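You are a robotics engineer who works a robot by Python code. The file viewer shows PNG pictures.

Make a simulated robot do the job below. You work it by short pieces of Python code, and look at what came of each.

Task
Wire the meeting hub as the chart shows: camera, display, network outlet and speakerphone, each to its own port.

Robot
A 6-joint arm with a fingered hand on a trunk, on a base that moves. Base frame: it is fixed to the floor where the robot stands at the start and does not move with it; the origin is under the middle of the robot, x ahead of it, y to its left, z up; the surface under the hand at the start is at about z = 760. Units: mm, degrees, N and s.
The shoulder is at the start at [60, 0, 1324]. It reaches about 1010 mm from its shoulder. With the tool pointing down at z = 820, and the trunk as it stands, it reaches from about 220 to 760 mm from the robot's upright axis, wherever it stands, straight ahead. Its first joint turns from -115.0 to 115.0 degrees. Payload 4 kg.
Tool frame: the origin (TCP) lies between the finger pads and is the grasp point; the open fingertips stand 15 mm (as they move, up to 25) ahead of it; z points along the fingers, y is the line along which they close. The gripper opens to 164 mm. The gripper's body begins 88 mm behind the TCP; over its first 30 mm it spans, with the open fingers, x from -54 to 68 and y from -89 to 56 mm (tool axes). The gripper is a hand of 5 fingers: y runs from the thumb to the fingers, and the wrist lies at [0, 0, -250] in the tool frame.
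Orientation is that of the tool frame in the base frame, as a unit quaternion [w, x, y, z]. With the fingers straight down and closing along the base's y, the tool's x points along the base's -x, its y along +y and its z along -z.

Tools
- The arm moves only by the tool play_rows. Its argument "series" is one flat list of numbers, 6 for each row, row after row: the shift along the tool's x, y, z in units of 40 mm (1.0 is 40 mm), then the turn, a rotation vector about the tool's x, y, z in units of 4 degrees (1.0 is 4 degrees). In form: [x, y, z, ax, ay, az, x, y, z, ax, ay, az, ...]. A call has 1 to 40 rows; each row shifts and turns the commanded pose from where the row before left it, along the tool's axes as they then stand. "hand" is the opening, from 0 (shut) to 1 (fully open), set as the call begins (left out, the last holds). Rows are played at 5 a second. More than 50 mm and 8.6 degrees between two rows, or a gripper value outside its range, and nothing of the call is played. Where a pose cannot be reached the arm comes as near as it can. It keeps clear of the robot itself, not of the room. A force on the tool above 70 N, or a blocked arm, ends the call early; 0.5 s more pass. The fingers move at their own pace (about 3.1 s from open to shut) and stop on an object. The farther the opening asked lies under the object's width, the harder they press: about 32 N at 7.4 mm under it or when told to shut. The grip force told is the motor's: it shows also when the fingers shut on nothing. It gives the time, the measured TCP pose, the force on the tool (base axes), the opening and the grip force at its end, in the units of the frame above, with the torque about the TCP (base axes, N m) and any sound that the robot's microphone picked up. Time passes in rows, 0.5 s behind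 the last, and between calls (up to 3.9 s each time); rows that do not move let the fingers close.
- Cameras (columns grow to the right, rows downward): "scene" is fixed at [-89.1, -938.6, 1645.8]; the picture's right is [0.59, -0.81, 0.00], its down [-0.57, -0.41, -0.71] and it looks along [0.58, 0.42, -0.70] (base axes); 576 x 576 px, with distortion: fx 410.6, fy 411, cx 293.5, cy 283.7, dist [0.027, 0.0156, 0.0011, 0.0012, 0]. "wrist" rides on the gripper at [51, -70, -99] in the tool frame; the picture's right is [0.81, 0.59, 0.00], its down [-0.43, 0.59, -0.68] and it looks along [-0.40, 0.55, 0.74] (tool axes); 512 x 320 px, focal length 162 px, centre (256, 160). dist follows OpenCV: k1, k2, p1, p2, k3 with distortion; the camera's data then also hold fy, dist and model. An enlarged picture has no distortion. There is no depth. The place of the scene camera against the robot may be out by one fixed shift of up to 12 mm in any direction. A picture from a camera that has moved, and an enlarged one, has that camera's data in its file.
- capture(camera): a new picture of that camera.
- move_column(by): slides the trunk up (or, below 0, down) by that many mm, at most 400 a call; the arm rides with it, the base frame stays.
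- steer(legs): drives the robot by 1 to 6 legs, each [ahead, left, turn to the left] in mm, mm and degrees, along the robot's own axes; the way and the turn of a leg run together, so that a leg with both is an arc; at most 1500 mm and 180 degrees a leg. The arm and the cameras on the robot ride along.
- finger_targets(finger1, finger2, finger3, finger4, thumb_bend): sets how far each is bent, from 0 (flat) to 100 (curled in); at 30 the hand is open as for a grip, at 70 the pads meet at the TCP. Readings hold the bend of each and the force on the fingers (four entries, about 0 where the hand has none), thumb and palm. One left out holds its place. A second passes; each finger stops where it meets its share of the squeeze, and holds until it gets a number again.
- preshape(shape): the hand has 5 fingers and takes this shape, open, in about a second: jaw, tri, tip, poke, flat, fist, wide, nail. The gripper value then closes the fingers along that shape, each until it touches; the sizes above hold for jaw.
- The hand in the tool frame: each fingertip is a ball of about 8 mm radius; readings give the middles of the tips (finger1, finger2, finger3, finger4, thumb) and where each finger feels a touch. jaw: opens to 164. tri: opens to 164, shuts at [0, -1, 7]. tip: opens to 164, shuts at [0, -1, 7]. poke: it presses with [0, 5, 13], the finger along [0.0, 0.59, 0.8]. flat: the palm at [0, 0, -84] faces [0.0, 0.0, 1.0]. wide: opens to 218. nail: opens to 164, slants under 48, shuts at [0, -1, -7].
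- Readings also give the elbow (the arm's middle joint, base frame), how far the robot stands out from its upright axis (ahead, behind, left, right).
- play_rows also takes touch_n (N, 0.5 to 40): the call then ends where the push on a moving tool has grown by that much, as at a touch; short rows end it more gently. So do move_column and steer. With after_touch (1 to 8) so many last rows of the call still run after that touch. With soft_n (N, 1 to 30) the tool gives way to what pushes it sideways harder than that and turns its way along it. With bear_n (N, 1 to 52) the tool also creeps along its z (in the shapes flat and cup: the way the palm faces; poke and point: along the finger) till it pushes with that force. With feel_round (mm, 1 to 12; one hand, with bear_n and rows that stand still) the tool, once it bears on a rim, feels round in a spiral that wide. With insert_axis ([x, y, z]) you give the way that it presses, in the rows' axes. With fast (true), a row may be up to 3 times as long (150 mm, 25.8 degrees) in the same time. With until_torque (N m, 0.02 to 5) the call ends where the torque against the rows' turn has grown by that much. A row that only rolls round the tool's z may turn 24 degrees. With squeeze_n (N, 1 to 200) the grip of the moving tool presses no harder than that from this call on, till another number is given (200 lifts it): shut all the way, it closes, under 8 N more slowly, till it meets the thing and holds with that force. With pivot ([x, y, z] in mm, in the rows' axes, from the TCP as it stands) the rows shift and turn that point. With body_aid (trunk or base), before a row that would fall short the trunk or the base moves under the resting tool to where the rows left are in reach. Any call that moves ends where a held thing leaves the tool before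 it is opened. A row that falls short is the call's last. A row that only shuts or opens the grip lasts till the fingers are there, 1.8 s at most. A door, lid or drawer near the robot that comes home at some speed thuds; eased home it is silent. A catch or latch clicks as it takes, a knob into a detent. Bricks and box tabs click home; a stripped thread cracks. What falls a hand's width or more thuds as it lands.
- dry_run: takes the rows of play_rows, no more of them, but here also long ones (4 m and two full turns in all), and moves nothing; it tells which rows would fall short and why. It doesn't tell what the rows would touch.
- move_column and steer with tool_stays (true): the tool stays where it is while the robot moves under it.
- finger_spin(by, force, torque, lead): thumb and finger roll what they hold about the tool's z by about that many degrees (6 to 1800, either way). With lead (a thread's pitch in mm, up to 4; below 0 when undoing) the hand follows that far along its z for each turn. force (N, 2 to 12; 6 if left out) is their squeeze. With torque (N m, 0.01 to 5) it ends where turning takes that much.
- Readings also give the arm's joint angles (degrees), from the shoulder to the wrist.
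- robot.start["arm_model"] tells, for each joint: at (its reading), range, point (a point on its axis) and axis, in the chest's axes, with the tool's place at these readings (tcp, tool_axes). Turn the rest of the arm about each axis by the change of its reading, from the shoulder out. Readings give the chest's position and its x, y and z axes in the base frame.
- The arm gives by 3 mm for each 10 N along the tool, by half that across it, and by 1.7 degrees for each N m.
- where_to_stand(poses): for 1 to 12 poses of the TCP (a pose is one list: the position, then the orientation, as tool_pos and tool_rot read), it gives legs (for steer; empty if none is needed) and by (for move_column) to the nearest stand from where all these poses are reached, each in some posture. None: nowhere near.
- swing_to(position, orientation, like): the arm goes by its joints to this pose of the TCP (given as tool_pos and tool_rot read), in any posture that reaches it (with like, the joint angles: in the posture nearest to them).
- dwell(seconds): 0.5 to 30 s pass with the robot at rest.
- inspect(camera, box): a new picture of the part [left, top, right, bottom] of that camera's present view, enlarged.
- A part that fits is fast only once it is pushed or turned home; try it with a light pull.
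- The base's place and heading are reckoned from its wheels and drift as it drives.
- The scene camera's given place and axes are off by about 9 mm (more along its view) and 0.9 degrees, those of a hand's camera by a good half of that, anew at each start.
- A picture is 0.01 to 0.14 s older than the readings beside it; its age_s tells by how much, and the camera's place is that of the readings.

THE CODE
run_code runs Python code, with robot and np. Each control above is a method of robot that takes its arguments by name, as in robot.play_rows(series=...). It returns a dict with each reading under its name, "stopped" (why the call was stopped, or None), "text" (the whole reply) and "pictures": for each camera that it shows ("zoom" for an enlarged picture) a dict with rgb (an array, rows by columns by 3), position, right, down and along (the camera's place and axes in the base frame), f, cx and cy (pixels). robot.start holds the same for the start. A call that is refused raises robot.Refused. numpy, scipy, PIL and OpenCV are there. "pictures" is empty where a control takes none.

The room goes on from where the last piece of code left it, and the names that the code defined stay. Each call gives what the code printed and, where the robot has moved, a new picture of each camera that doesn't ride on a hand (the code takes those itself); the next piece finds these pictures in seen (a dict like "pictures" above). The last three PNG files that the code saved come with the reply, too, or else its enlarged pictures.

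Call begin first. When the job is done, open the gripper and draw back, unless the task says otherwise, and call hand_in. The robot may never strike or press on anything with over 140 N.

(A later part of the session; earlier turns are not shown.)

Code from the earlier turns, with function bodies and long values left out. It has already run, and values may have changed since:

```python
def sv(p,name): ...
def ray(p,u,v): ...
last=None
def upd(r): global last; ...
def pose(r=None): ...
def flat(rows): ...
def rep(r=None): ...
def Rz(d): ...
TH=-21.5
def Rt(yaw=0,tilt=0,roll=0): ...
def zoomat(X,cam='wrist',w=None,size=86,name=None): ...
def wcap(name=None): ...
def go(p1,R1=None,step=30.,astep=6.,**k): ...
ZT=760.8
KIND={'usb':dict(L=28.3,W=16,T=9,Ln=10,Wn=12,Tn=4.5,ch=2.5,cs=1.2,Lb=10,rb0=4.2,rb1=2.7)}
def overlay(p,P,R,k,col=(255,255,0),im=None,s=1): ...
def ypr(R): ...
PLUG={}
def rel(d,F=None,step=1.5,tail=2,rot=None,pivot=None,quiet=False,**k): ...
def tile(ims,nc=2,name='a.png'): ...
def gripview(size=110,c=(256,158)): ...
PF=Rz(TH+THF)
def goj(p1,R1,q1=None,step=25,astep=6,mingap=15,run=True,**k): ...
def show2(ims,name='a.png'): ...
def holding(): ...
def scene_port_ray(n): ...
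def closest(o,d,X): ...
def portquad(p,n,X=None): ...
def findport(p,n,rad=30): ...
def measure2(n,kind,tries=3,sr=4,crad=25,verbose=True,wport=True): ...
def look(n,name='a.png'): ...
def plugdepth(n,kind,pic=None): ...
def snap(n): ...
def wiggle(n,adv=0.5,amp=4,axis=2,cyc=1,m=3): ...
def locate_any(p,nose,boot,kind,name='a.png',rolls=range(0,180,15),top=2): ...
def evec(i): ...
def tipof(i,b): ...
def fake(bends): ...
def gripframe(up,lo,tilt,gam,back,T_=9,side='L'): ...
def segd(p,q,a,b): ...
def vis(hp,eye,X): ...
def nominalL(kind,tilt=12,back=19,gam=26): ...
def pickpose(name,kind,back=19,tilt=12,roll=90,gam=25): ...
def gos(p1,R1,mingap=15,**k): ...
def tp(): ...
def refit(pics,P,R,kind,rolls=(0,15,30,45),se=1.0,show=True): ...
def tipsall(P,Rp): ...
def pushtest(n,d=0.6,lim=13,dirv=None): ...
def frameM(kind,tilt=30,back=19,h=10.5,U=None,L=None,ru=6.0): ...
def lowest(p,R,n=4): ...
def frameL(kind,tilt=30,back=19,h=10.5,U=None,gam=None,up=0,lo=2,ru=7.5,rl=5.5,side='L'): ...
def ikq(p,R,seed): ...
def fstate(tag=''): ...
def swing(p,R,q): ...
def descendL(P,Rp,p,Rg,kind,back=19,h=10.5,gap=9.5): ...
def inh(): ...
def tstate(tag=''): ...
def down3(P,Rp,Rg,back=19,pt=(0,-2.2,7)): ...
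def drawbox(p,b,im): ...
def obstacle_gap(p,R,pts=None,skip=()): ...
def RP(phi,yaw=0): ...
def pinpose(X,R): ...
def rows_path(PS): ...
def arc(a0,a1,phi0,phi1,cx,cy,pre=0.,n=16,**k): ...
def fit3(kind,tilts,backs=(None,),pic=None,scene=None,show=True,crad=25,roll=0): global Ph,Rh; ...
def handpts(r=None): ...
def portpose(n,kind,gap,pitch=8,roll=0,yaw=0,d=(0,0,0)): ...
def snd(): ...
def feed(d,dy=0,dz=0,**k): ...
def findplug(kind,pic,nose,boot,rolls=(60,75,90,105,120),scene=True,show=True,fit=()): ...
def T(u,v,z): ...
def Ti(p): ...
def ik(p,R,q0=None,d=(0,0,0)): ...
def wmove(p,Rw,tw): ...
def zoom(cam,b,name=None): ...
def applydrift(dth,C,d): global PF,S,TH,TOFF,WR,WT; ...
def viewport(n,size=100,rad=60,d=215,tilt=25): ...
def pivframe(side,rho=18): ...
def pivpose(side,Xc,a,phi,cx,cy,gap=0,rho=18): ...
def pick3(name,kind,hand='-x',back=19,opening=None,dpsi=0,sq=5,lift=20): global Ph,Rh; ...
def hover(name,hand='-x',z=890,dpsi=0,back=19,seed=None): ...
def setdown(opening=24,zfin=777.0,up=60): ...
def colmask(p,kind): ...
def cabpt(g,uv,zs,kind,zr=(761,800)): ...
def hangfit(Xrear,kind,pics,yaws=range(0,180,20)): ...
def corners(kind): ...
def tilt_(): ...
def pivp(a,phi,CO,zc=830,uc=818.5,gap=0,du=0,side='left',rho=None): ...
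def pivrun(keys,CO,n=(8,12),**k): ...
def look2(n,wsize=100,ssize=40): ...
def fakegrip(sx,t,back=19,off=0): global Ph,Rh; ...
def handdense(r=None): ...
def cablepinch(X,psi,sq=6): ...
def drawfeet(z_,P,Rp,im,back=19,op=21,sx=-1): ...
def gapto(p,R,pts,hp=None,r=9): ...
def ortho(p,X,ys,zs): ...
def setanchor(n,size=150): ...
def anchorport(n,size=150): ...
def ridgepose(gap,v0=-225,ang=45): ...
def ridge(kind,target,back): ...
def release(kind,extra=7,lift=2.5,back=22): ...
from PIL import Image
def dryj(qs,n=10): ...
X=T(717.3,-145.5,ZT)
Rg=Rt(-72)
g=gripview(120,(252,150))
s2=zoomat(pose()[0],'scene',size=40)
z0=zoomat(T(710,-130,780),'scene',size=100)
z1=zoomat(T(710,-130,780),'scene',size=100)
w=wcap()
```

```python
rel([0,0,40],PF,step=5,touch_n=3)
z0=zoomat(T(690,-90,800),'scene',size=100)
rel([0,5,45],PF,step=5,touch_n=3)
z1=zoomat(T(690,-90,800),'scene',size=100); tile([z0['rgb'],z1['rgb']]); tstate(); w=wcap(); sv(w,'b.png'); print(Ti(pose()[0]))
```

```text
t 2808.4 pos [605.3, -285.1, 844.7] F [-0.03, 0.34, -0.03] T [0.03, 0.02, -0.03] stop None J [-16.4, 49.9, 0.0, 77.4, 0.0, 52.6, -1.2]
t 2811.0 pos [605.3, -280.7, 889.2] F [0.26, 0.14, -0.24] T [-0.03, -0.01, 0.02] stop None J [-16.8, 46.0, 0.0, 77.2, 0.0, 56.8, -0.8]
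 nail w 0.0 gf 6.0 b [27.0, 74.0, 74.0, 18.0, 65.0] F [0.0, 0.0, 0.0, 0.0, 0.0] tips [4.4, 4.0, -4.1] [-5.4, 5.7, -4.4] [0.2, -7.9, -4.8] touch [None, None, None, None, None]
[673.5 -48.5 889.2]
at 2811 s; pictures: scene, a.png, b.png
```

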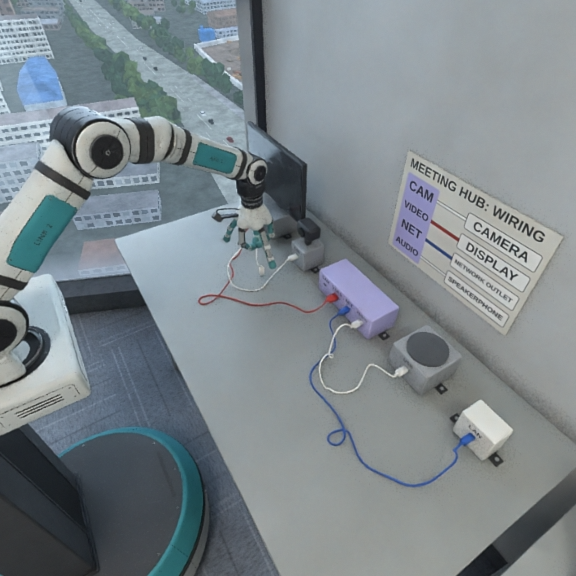

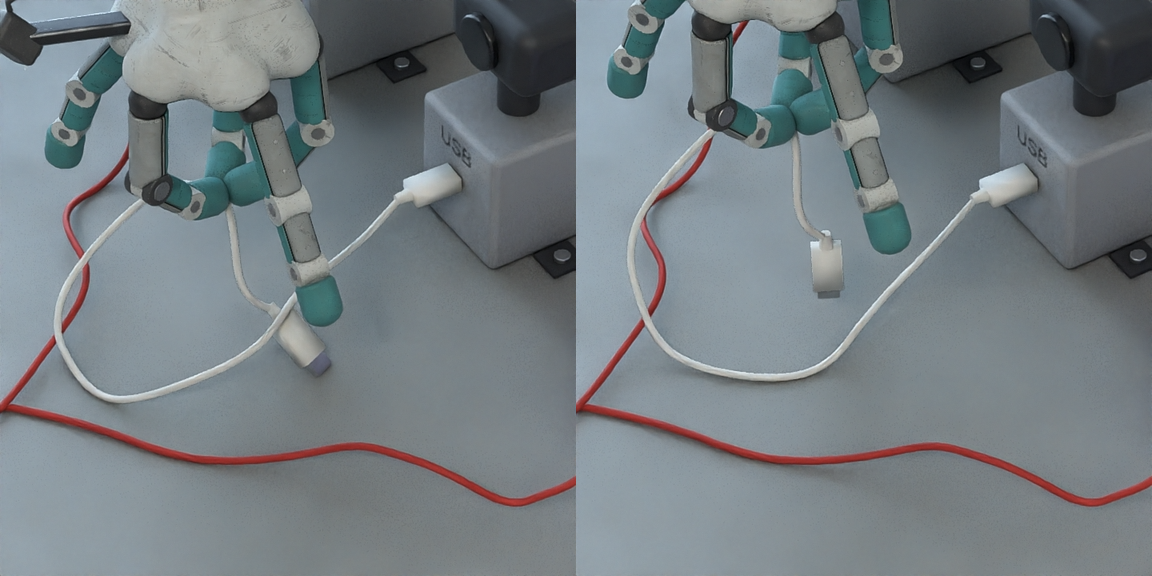

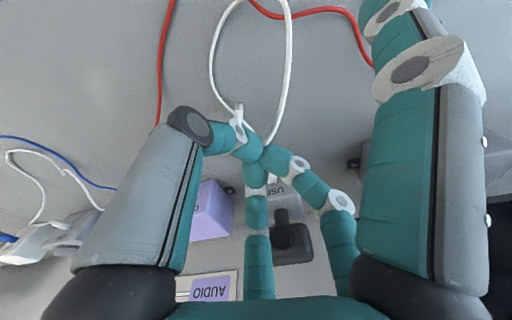

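```python
o1,d1=ray(z1,827-576,241); o2,d2=ray(w,239,110)
A=np.zeros((3,3)); B=np.zeros(3)
for o,d in ((o1,d1),(o2,d2)):
    M=np.eye(3)-np.outer(d,d); A+=M; B+=M@o
Xr=np.linalg.solve(A,B); print(Ti(Xr))
pics=[zoomat(Xr+[0,0,-12],'wrist',size=86),zoomat(Xr+[0,0,-15],'scene',size=40)]
P,R=hangfit(Xr,'usb',pics)
```

```text
[675.3 -65.7 819. ]
[78, 67, 64, 62, 58, 54, 32, 29, 28] [676.5 -68.4 793.3] nose dir [ 0. -0. -1.] width yaw -25.0 tip z 784.3
at 2811 s; pictures: a.png
```

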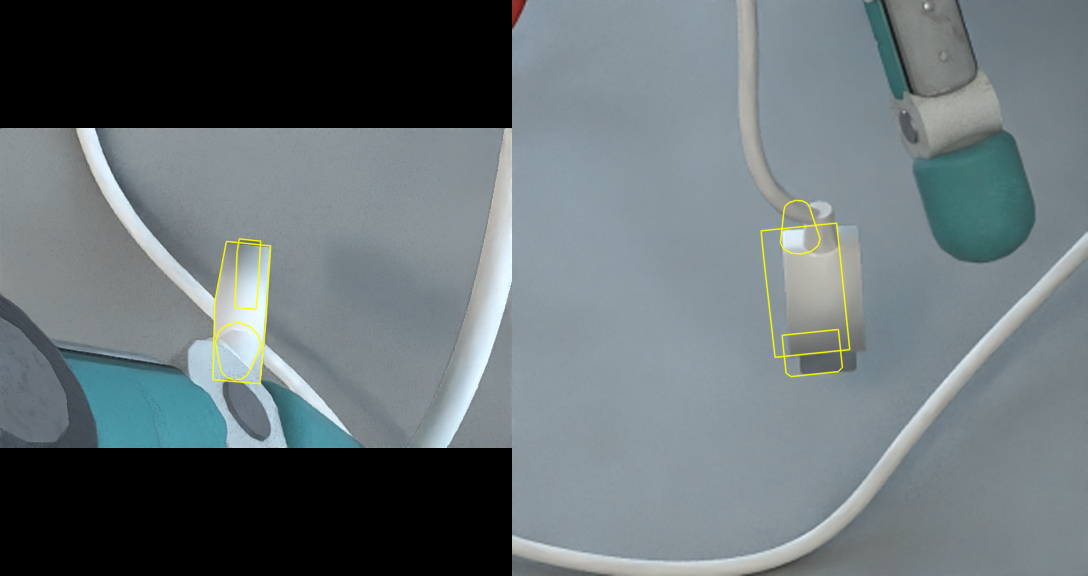

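```python
rel([22,15,-14],PF,step=4,tail=6,quiet=True)
Xr2=Xr+PF@np.array([22,15,-14.])
pics=[zoomat(Xr2+[0,0,-12],'wrist',size=86),zoomat(Xr2+[0,0,-15],'scene',size=40)]
P,R=hangfit(Xr2,'usb',pics)
print(Ti(pose()[0]))
```

```text
[150, 148, 115, 76, 76, 65, 61, 56, 55] [698.9 -52.5 778.1] nose dir [ 0. -0. -1.] width yaw 155.7 tip z 769.1
[696.6 -32.5 874.9]
at 2814 s; pictures: scene, a.png
```

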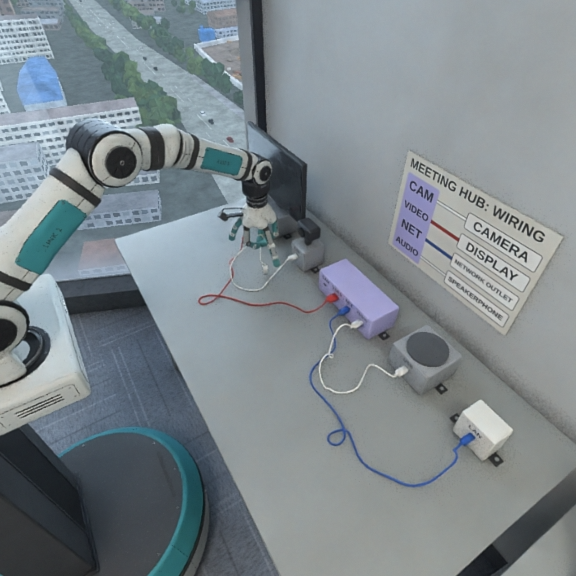

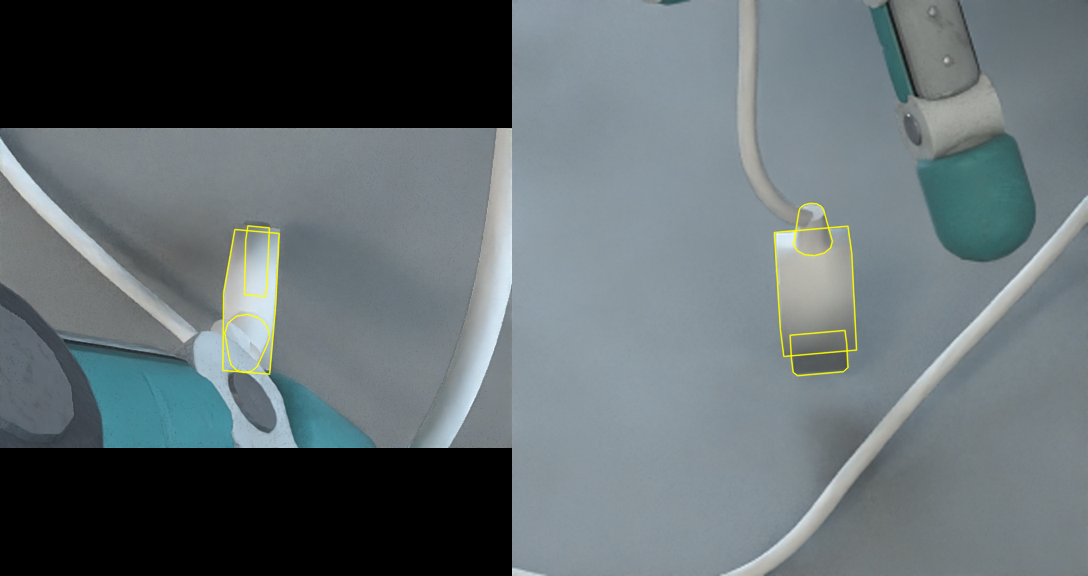

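```python
pA,RA=pose(); dv=PF@np.array([np.cos(np.radians(155.5)),np.sin(np.radians(155.5)),0]); lat=PF@np.array([np.cos(np.radians(245.5)),np.sin(np.radians(245.5)),0])
def stage(z,x,l=0):
    p=pA+dv*x+lat*l; p[2]=z; go(p,RA,step=2.5,quiet=True,tail=2,touch_n=3)
ims=[]
stage(866.5,0); stage(863,14); stage(855,34)
ims.append(zoomat(T(690,-48,780),'scene',size=50)['rgb'])
stage(843,55,1)
ims.append(zoomat(T(690,-48,780),'scene',size=50)['rgb']); tile(ims)
w=wcap(); z_=zoomat(T(690,-48,772),'wrist',w=w,size=130); tile([w['rgb'],z_['rgb']],name='b.png')
```

```text
at 2823 s; pictures: scene, a.png, b.png
```

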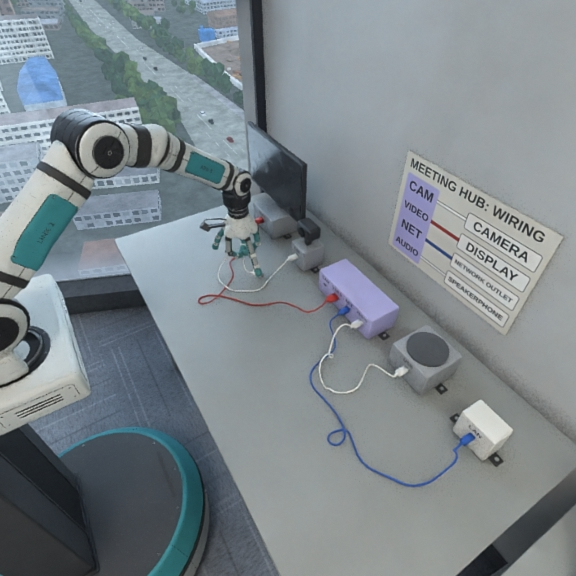

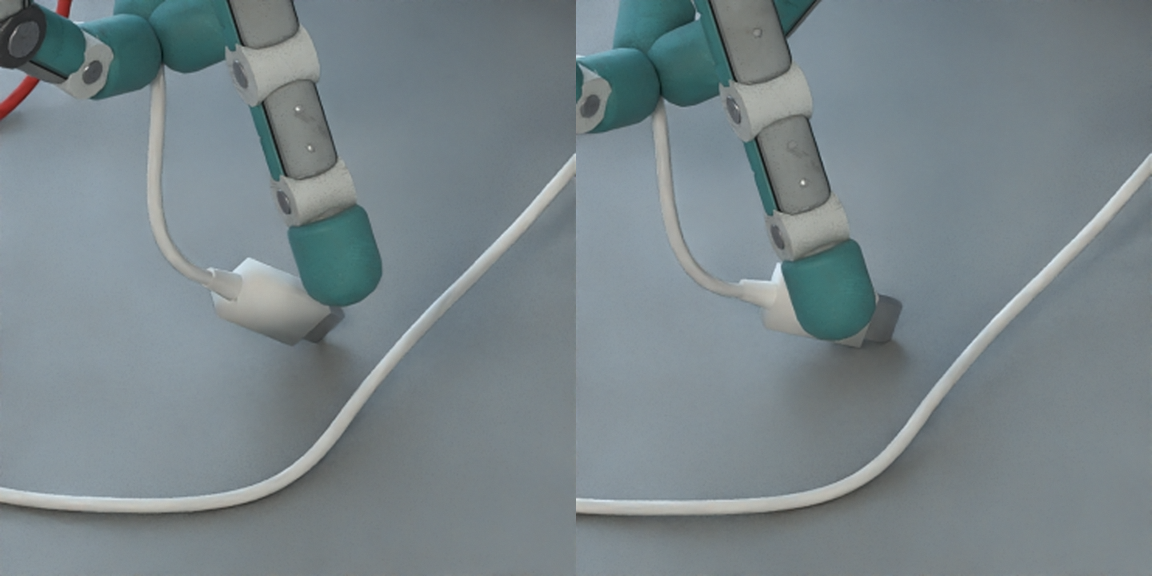

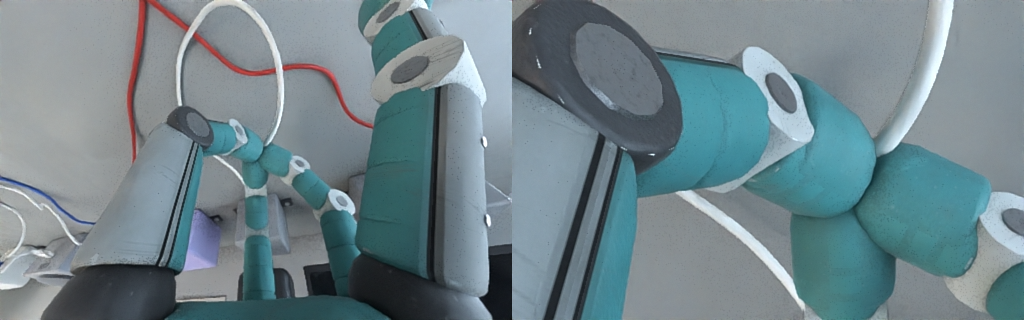

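```python
stage(826,73,2); ims=[zoomat(T(675,-40,775),'scene',size=50)['rgb']]
stage(805,86,3); ims.append(zoomat(T(675,-40,775),'scene',size=50)['rgb'])
stage(786,91,3); ims.append(zoomat(T(675,-40,775),'scene',size=50)['rgb']); ims.append(zoomat(T(640,-30,775),'scene',size=110)['rgb']); tile(ims)
w=wcap(); z_=zoomat(T(690,-48,772),'wrist',w=w,size=130); tile([w['rgb'],z_['rgb']],name='b.png'); print(Ti(pose()[0]),last['stopped'])
```

```text
[612.1   1.7 785.2] None
at 2831 s; pictures: scene, a.png, b.png
```

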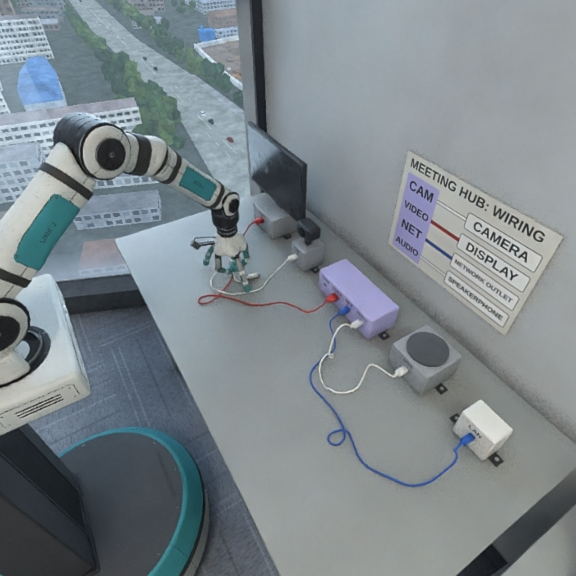

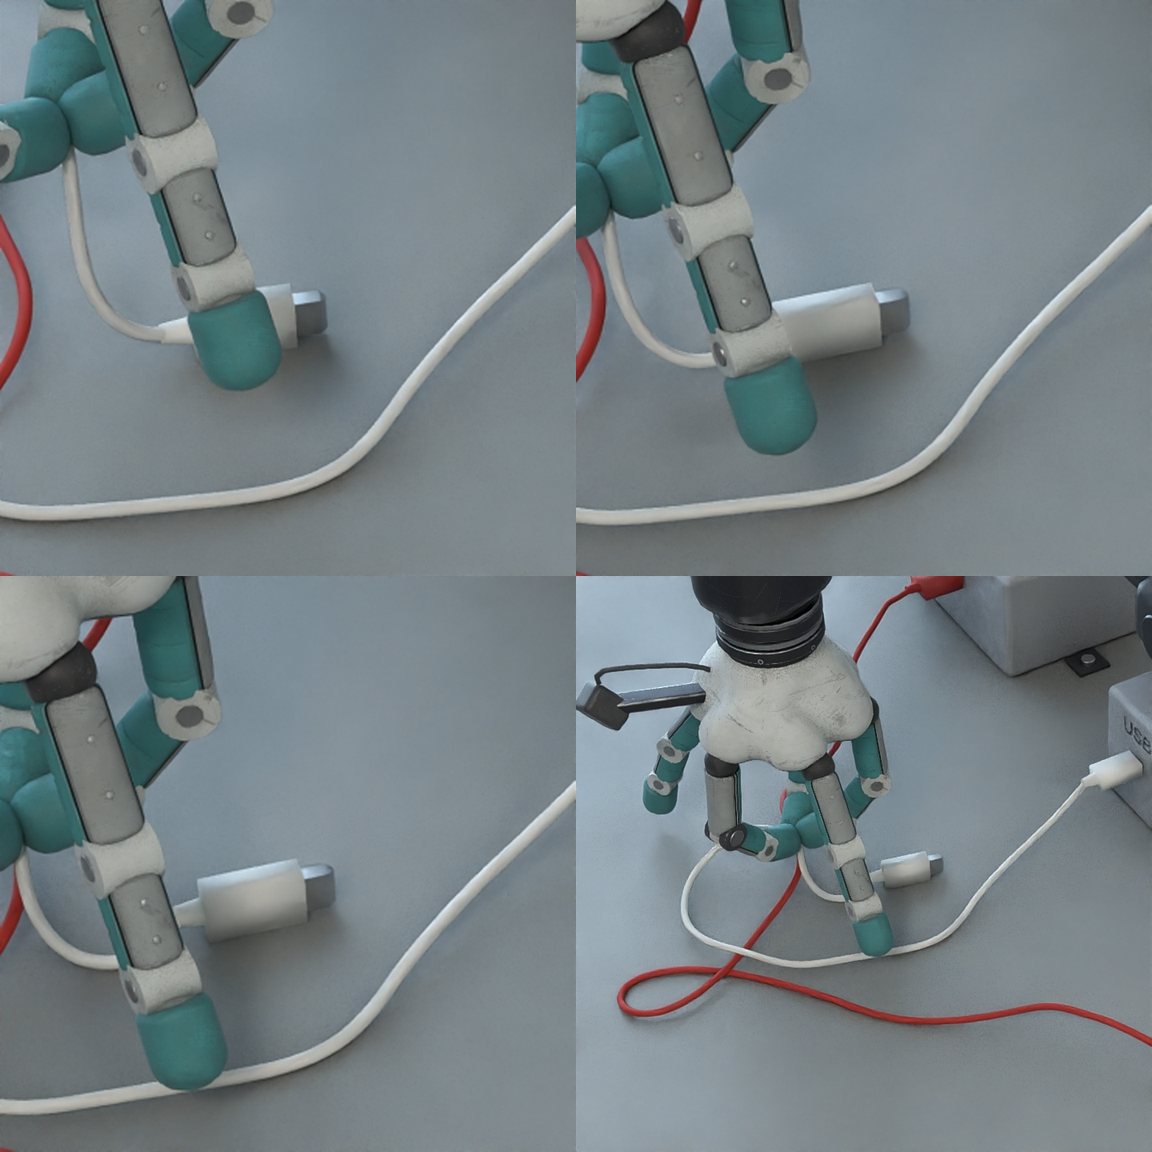

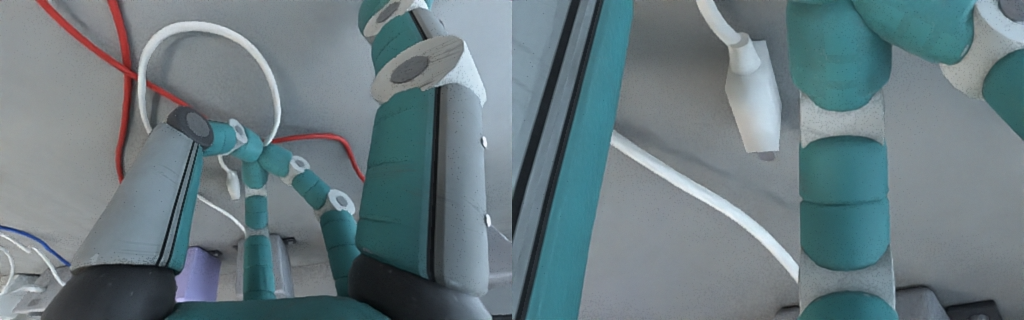

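```python
stage(777,92,3); print(Ti(pose()[0]),last['mean force'])
upd(robot.play_rows(series=[0]*6*7,hand=26/164)); tstate()
rel([0,0,25],step=4,quiet=True,tail=0); rel([0,0,50],step=10,quiet=True)
w=wcap(); z_=zoomat(T(680,-48,768),'wrist',w=w,size=130); tile([w['rgb'],z_['rgb']],name='b.png')
tile([zoomat(T(675,-40,775),'scene',size=50)['rgb'],zoomat(T(660,-40,775),'scene',size=120)['rgb']])
```

```text
[611.5   3.9 777.4] [-0.37, 0.39, 0.42]
 nail w 25.4 gf 0.0 b [0.0, 70.0, 70.0, 0.0, 58.0] F [0.1, 0.0, 0.0, 0.0, 0.1] tips [12.3, 16.9, -6.9] [-12.0, 17.1, -6.4] [-0.2, -21.8, -7.2] touch [None, None, None, None, None]
at 2838 s; pictures: scene, b.png, a.png
```

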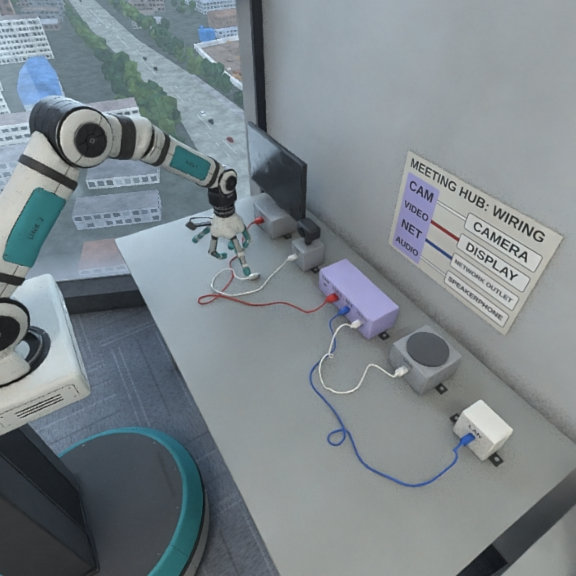

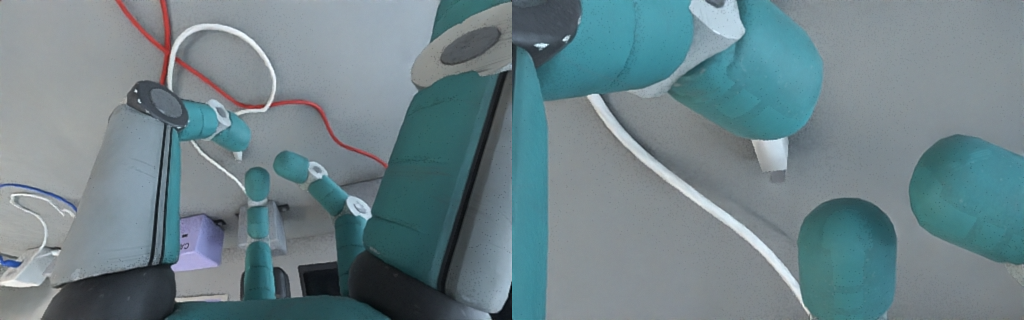

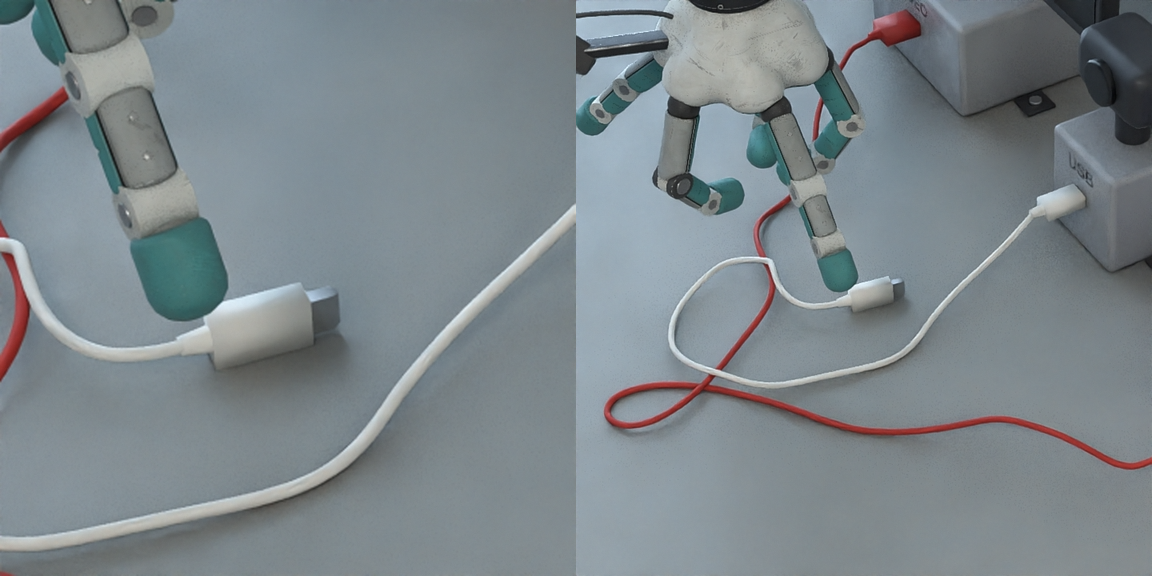

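```python
gos(T(660,-38,860),Rt(-20),step=12)
upd(robot.preshape(shape='tip')); upd(robot.play_rows(series=[0]*6*13,hand=40/164,squeeze_n=5)); tstate()
w=wcap(); z_=zoomat(T(680,-46,768),'wrist',w=w,size=130); sv(z_,'a.png'); sv(w,'b.png')
```

```text
t 2840.1 pos [598.7, -266.2, 858.5] F [0.7, 0.4, 0.3] T [0.02, 0.01, -0.01] stop None J [-17.9, 47.1, 0.0, 80.0, 0.2, 52.7, -51.8]
   err [ 2.1 -0.2 -1.5] [ 0.1 -0.  -0.2]
 tip w 39.9 gf 0.1 b [0.0, 60.0, 60.0, 0.0, 60.0] F [0.1, 0.0, 0.0, 0.0, 0.1] tips [15.7, 23.2, 6.0] [-16.3, 23.1, 6.2] [-0.5, -27.9, 6.9] touch [None, None, None, None, None]
at 2846 s; pictures: scene, a.png, b.png
```

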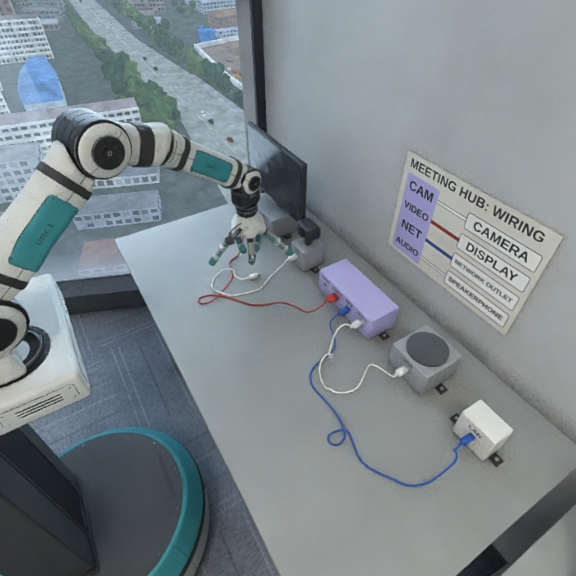

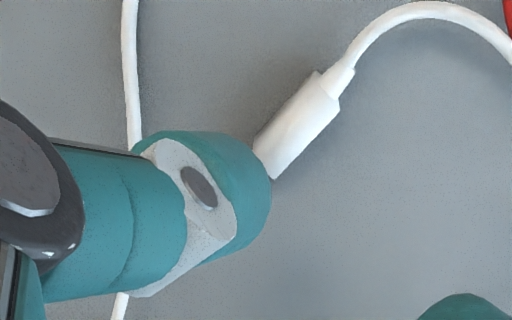

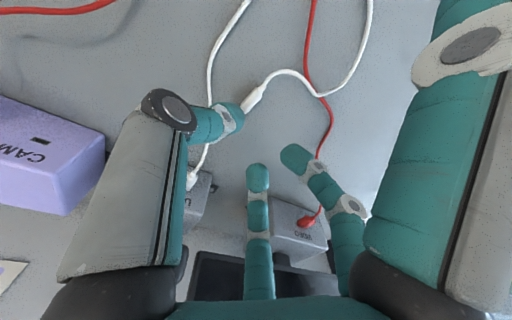

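```python
go(T(682,-48,850),Rt(-20),step=8,tail=3)
w=wcap(); z_=zoomat(T(678,-46,768),'wrist',w=w,size=130); sv(z_,'a.png')
```

```text
t 2847.5 pos [612.9, -281.9, 851.1] F [0.27, -0.38, 0.02] T [0.0, 0.01, -0.02] stop None J [-16.5, 50.4, 0.0, 75.4, 0.2, 54.1, -53.5]
   err [-0.5  1.5  1.1] [-0.1  0.1  0.3]
at 2848 s; pictures: scene, a.png
```

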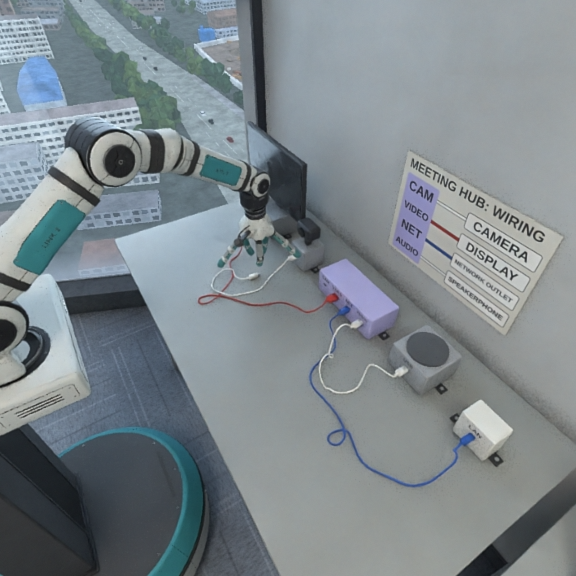

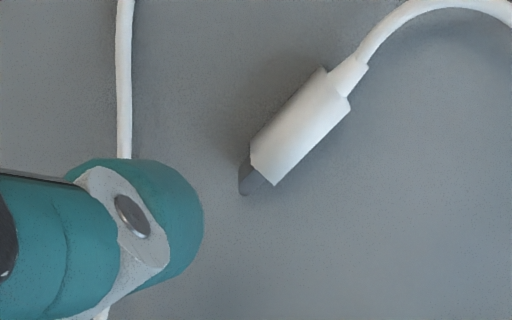

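```python
P,R=findplug('usb',z_,(243,187),(362,60),rolls=(75,90,105),scene=True,show=True)
PLUG['w1b']=(P,R)
im=z_['rgb'].copy(); im=overlay(z_,P,R,KIND['usb'],im=im); drawfeet(z_,P,Rz(TH+ypr(R)[0]),im,19,18); Image.fromarray(im).save('b.png')
```

```text
(59, 72) [677.8 -44.9 769.1] [-9.8 -2.  93.2]
(59, 72) [677.4 -45.2 770.3] [-9.8 -1.7 93.8]
(57, 72) [677.5 -45.2 769.3] [-9.5 -0.9 91. ]
=> (191, 166) [array([677.5, -45.2, 768.8]), array([677.8, -41.9, 768.8])] [-9.1  0.9 90. ] {}
at 2848 s; pictures: a.png, b.png
```

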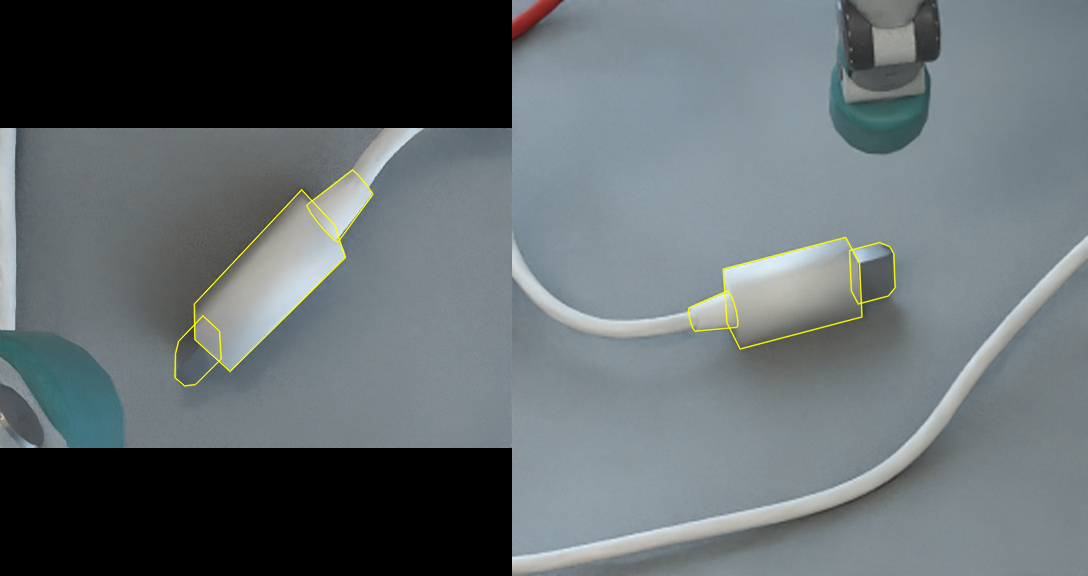

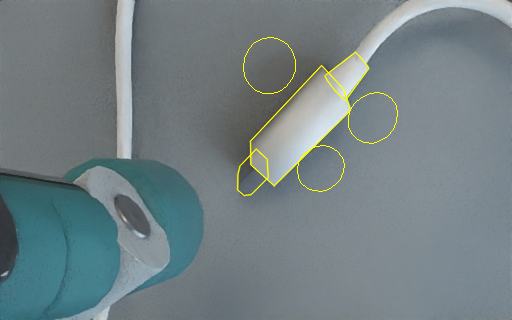

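```python
pick3('w1b','usb',hand='-x',back=19,opening=19)
fit3('usb',(0,),(19,),pic=gripview(100,(252,152)))
s2=zoomat(pose()[0],'scene',size=50); show2([fit3.im,s2['rgb']])
```

```text
t 2857.3 pos [597.6, -266.7, 777.0] F [0.8, 0.2, 0.3] T [-0.01, -0.05, 0.0] stop stopped in row 12: the force on the tool changed by as much as was asked; the commanded pose now lies on the row's line, as far along as the tool got J [-17.9, 55.4, 0.0, 78.8, -0.3, 45.6, -62.2]
[[-26.9  18.7   8.5]
 [ -5.6  18.8   8.9]
 [-17.2 -13.1   9.2]] [0.1, 0.0, 1.1, 0.1, 0.0, 0.0] [None, None, [-7.4, 15.4, 16.3], None, None]
closed tip w 5.5 gf 5.0 b [24.0, 67.0, 68.0, 15.0, 69.0] F [0.0, 3.2, 4.2, 0.0, 5.9] tips [6.6, 11.2, 7.5] [-6.9, 9.7, 6.8] [-0.3, -10.9, 7.0] touch [None, [5.9, 6.3, 6.4], [-5.0, 4.7, 6.8], None, [-0.6, -5.1, 6.2]]
lifted tip w 5.2 gf 4.9 b [24.0, 67.0, 68.0, 15.0, 69.0] F [0.0, 3.2, 4.3, 0.1, 6.1] tips [8.1, 11.3, 7.1] [-6.9, 9.7, 6.8] [-0.3, -10.9, 7.0] touch [None, [7.4, 5.1, 7.2], [-6.5, 4.4, 6.9], None, [0.0, -5.1, 6.5]]
[(69, 79)] tilt 1.3 ny -1.7 zt [0.03, -1.0, 0.02] pinch in plug [-19.4   2.   -0. ] Ph [-19.3  -0.2   9.4]
at 2863 s; pictures: scene, a.png
```

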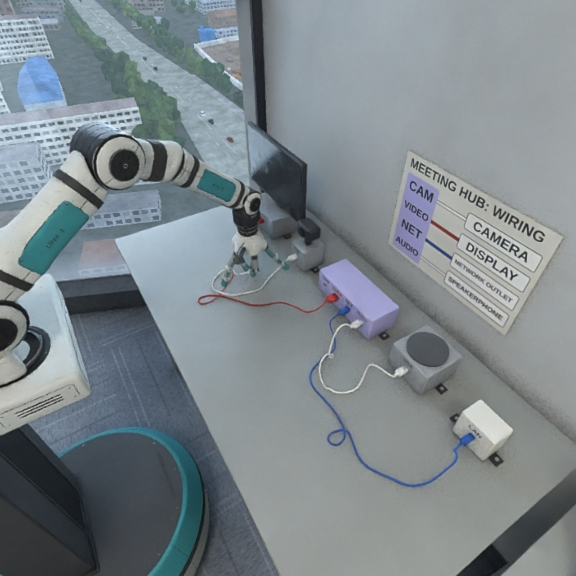

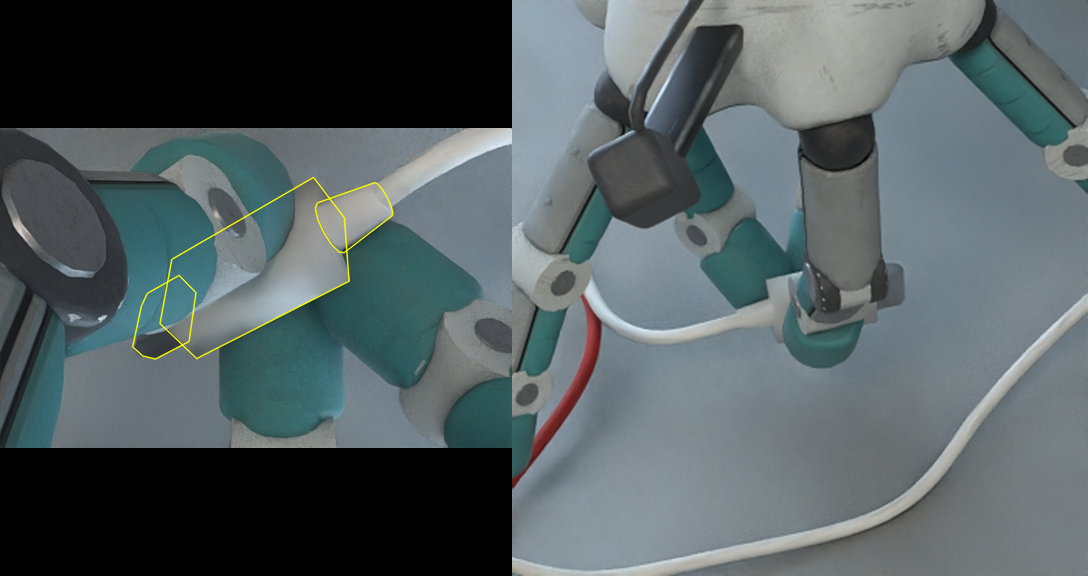

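```python
HELD='usb'
p,R=pose(); go(p+[0,0,80],R,step=10,quiet=True)
pt=T(700,-190,930); q1=ikq(pt,Rt(-90),[-3,45,0,75,0,60,3]); goj(pt,Rt(-90),q1=q1,step=15,astep=5)
fit3('usb',(0,),(19,),pic=gripview(100,(252,152)))
z1=zoomat(T(680,-130,820),'scene',size=150); show2([fit3.im,z1['rgb']])
p,R=ridgepose(95); print(Ti(p),ikq(p,R,[-1,36,0,108,5,-10,-4]).round())
```

```text
goj to [-4. 43.  0. 76.  0. 61.  4.] rows 18 gap (57.0, 'f4tip', 'camhead')
t 2869.9 pos [577.6, -423.5, 928.3] F [0.04, -0.29, -0.22] T [-0.02, 0.04, 0.01] stop None J [-3.5, 43.0, 0.0, 76.5, 0.4, 60.5, 3.2]
   err [-0.5 -1.4 -1.7]
[(72, 78)] tilt -0.2 ny -3.0 zt [0.05, -1.0, -0.01] pinch in plug [-19.1   1.2  -0. ] Ph [-19.   -0.7   8.1]
[ 732.2 -225.   919.4] [ -1.  31.   0. 111.   8.  -8.  -7.]
at 2871 s; pictures: scene, a.png
```

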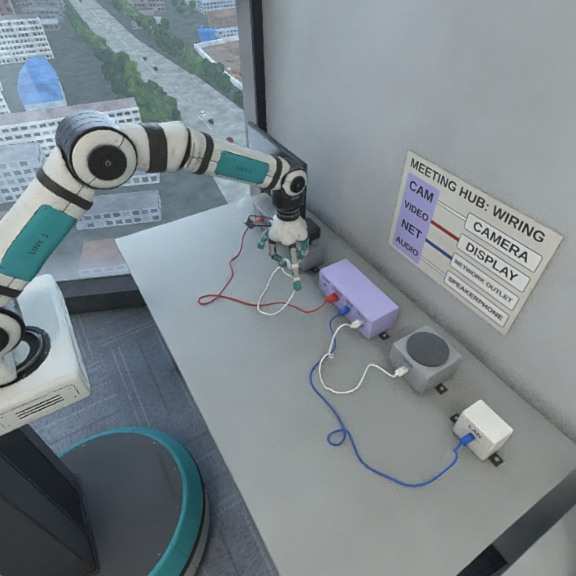

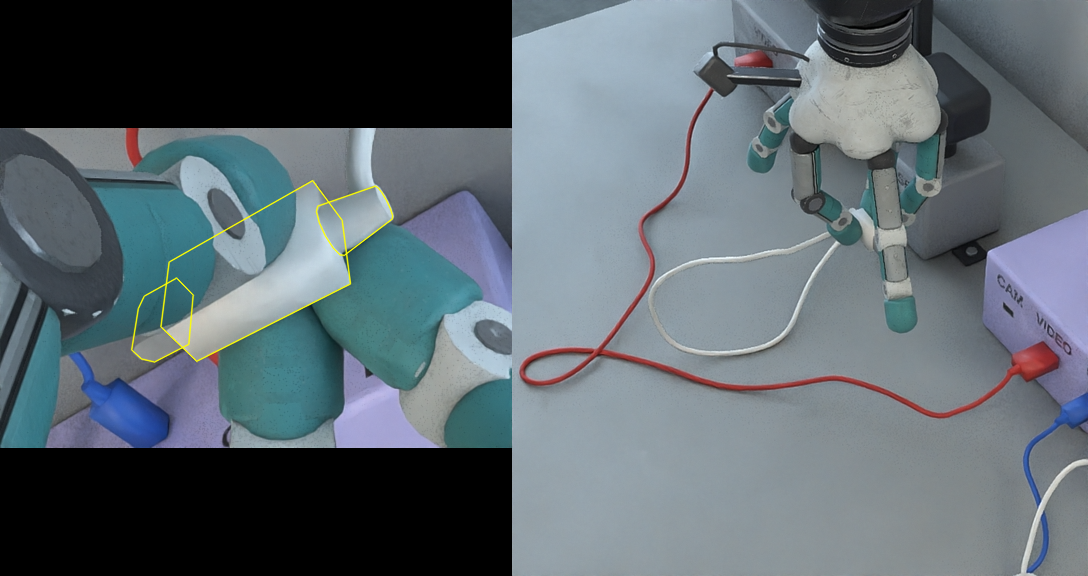

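```python
gos(T(720,-225,930),Rt(-90),step=12)
p,R=ridgepose(95); q=ikq(p,R,[-1,36,0,108,5,-10,-4])
try: swing(p,R,q)
except robot.Refused as ex:
    print(ex); rows=dryj([q],n=16); t=robot.dry_run(series=flat(rows))['text']; print(t); assert t.startswith('every'); upd(robot.play_rows(series=flat(rows+[[0]*6]*2))); rep()
p,R=ridgepose(12); gos(p,R,mingap=2,step=8,touch_n=3)
fit3('usb',(0,),(19,),pic=gripview(100,(252,152)))
z1=zoomat(pose()[0],'scene',size=50); show2([fit3.im,z1['rgb']])
```

```text
t 2873.9 pos [584.3, -461.3, 929.9] F [-0.6, -0.3, 0.1] T [0.01, 0.02, 0.02] stop None J [-0.6, 45.6, 0.0, 71.7, 0.1, 62.4, 0.9]
   err [ 0.4  0.7 -0.1] [-0.1 -0.1  0.1]
t 2876.8 pos [594.3, -467.3, 920.1] F [0.1, 0.1, -0.1] T [0.03, 0.02, 0.03] stop None J [-0.8, 31.2, 0.0, 111.2, 4.4, -7.4, -3.4]
t 2880.6 pos [651.8, -487.0, 859.7] F [-0.2, 0.0, -0.5] T [0.04, 0.03, -0.02] stop None J [-1.0, 44.8, 0.0, 97.9, 9.8, -8.0, -8.4]
   err [ 1.9  0.9 -1.1] [-0.1 -0.1 -0.6]
[(75, 79)] tilt 1.1 ny -1.6 zt [0.03, -1.0, -0.02] pinch in plug [-18.8   1.3   0. ] Ph [-18.8  -0.6   8.6]
at 2881 s; pictures: scene, a.png
```

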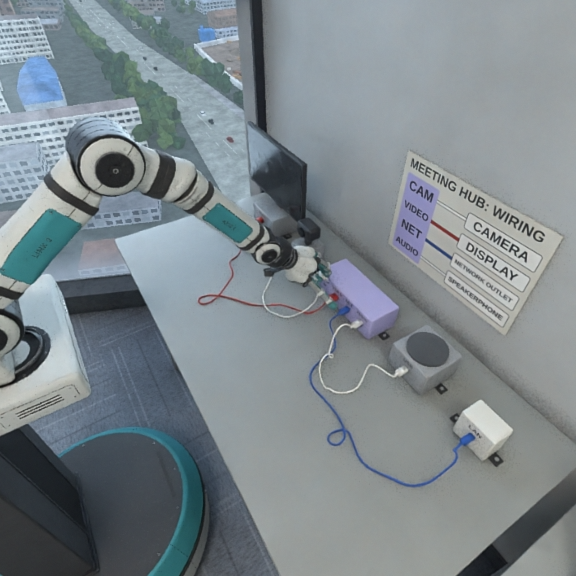

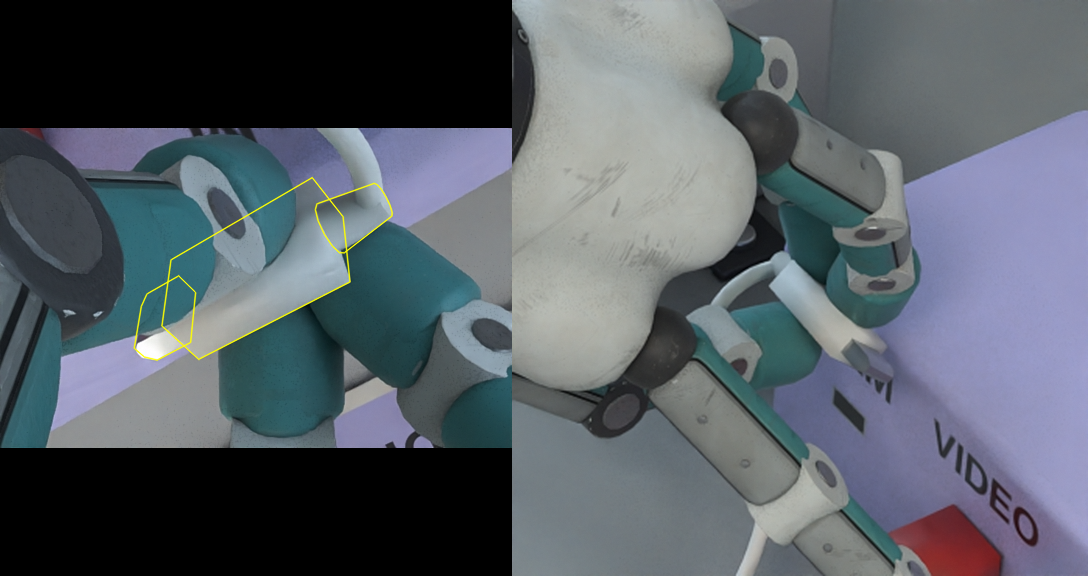

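```python
ridge('usb',5.8,19)
z1=zoomat(pose()[0],'scene',size=50); show2([fit3.im,z1['rgb']])
```

```text
13.2 [-0.2 -0.6 -5.3] [0.0, 4.0, 4.6, 0.0, 7.5, 0.1]
13.9 [-0.3 -0.3 -6.3] [0.0, 2.8, 3.8, 0.0, 5.7, 0.0] [(75, 81)] tilt 1.5 ny -1.5 zt [0.03, -1.0, 0.04] pinch in plug [-18.7  -0.2  -0. ] Ph [-18.7  -0.4   7.3]
15.2 [-0.1 -0.7 -7.3] [0.1, 2.8, 3.9, 0.1, 6.0, 0.1] [(79, 88)] tilt 1.6 ny -1.5 zt [0.03, -1.0, 0.07] pinch in plug [-18.7  -1.1  -0. ] Ph [-18.7  -0.5   6.5]
17.2 [ 0.3 -0.4 -7. ] [0.0, 2.8, 4.1, 0.0, 5.8, 0.1] [(80, 86)] tilt 1.7 ny -1.6 zt [0.03, -1.0, 0.08] pinch in plug [-18.5  -2.3  -0. ] Ph [-18.6  -0.8   5.2]
 tip w 6.5 gf 4.8 b [22.0, 68.0, 68.0, 15.0, 69.0] F [0.1, 3.5, 4.1, 0.0, 6.4] tips [6.9, 11.6, 6.4] [-7.2, 9.6, 5.9] [0.5, -11.4, 6.4] touch [None, [5.9, 4.5, 6.5], [-5.7, 4.5, 6.4], None, [-0.5, -5.1, 7.1]]
[(81, 86)] tilt 1.5 ny -3.3 zt [0.06, -1.0, 0.05] pinch in plug [-19.1  -1.3   0. ] Ph [-19.   -1.1   6.2]
at 2897 s; pictures: scene, a.png
```

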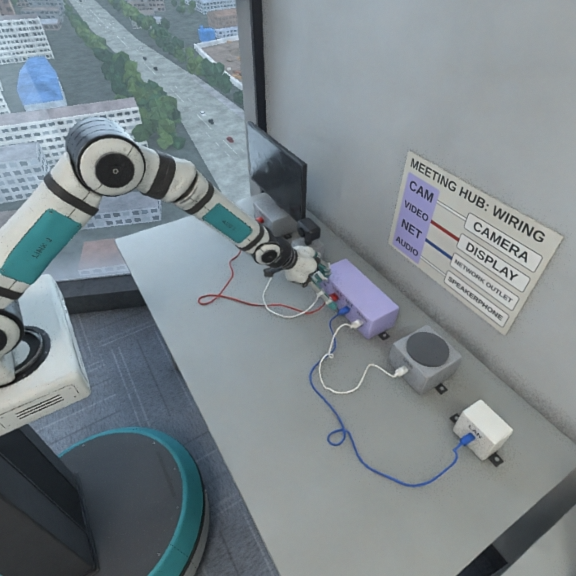

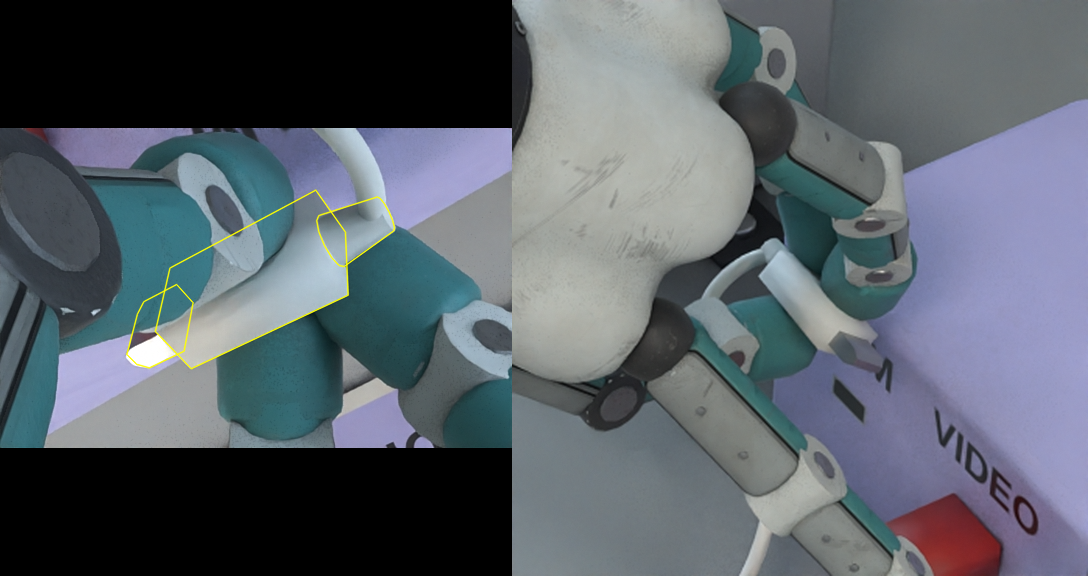

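```python
rel(pose()[1][:,2]*3,step=2,quiet=True)
ridge('usb',4.4,19)
z1=zoomat(pose()[0],'scene',size=50); show2([fit3.im,z1['rgb']])
```

```text
15.3 [ 0.1 -0.  -2.8] [0.0, 4.1, 4.5, 0.0, 7.1, 0.0]
15.6 [-0.3 -0.8 -5.7] [0.0, 3.0, 3.4, 0.0, 4.9, 0.1] [(67, 75)] tilt 2.0 ny -2.5 zt [0.05, -0.99, 0.12] pinch in plug [-18.2  -2.3   0. ] Ph [-18.3  -2.3   5.4]
16.0 [ 0.1 -0.7 -8.6] [0.0, 2.7, 6.0, 0.1, 5.5, 0.0] [(76, 82)] tilt 1.5 ny -2.3 zt [0.04, -0.99, 0.13] pinch in plug [-18.6  -2.4   0. ] Ph [-18.6  -1.9   5.1]
18.8 [-0.1  2.5 -6.1] [0.1, 2.9, 5.2, 0.0, 2.0, 0.0] [(65, 76)] tilt -0.0 ny -0.7 zt [0.01, -1.0, -0.01] pinch in plug [-19.5  -5.1  -0. ] Ph [-19.5   1.5   1.9]
 tip w 5.7 gf 4.8 b [22.0, 68.0, 69.0, 15.0, 69.0] F [0.0, 2.9, 2.9, 0.0, 3.8] tips [6.8, 9.4, 6.2] [-7.3, 8.6, 6.5] [-0.6, -7.9, 5.4] touch [None, [4.5, 5.9, 6.9], [-3.7, 5.9, 5.9], None, [0.0, -4.4, 6.5]]
[(64, 72)] tilt 1.3 ny 0.2 zt [-0.0, -1.0, -0.06] pinch in plug [-18.3  -5.7  -0. ] Ph [-18.4   1.5   1.8]
at 2913 s; pictures: scene, a.png
```

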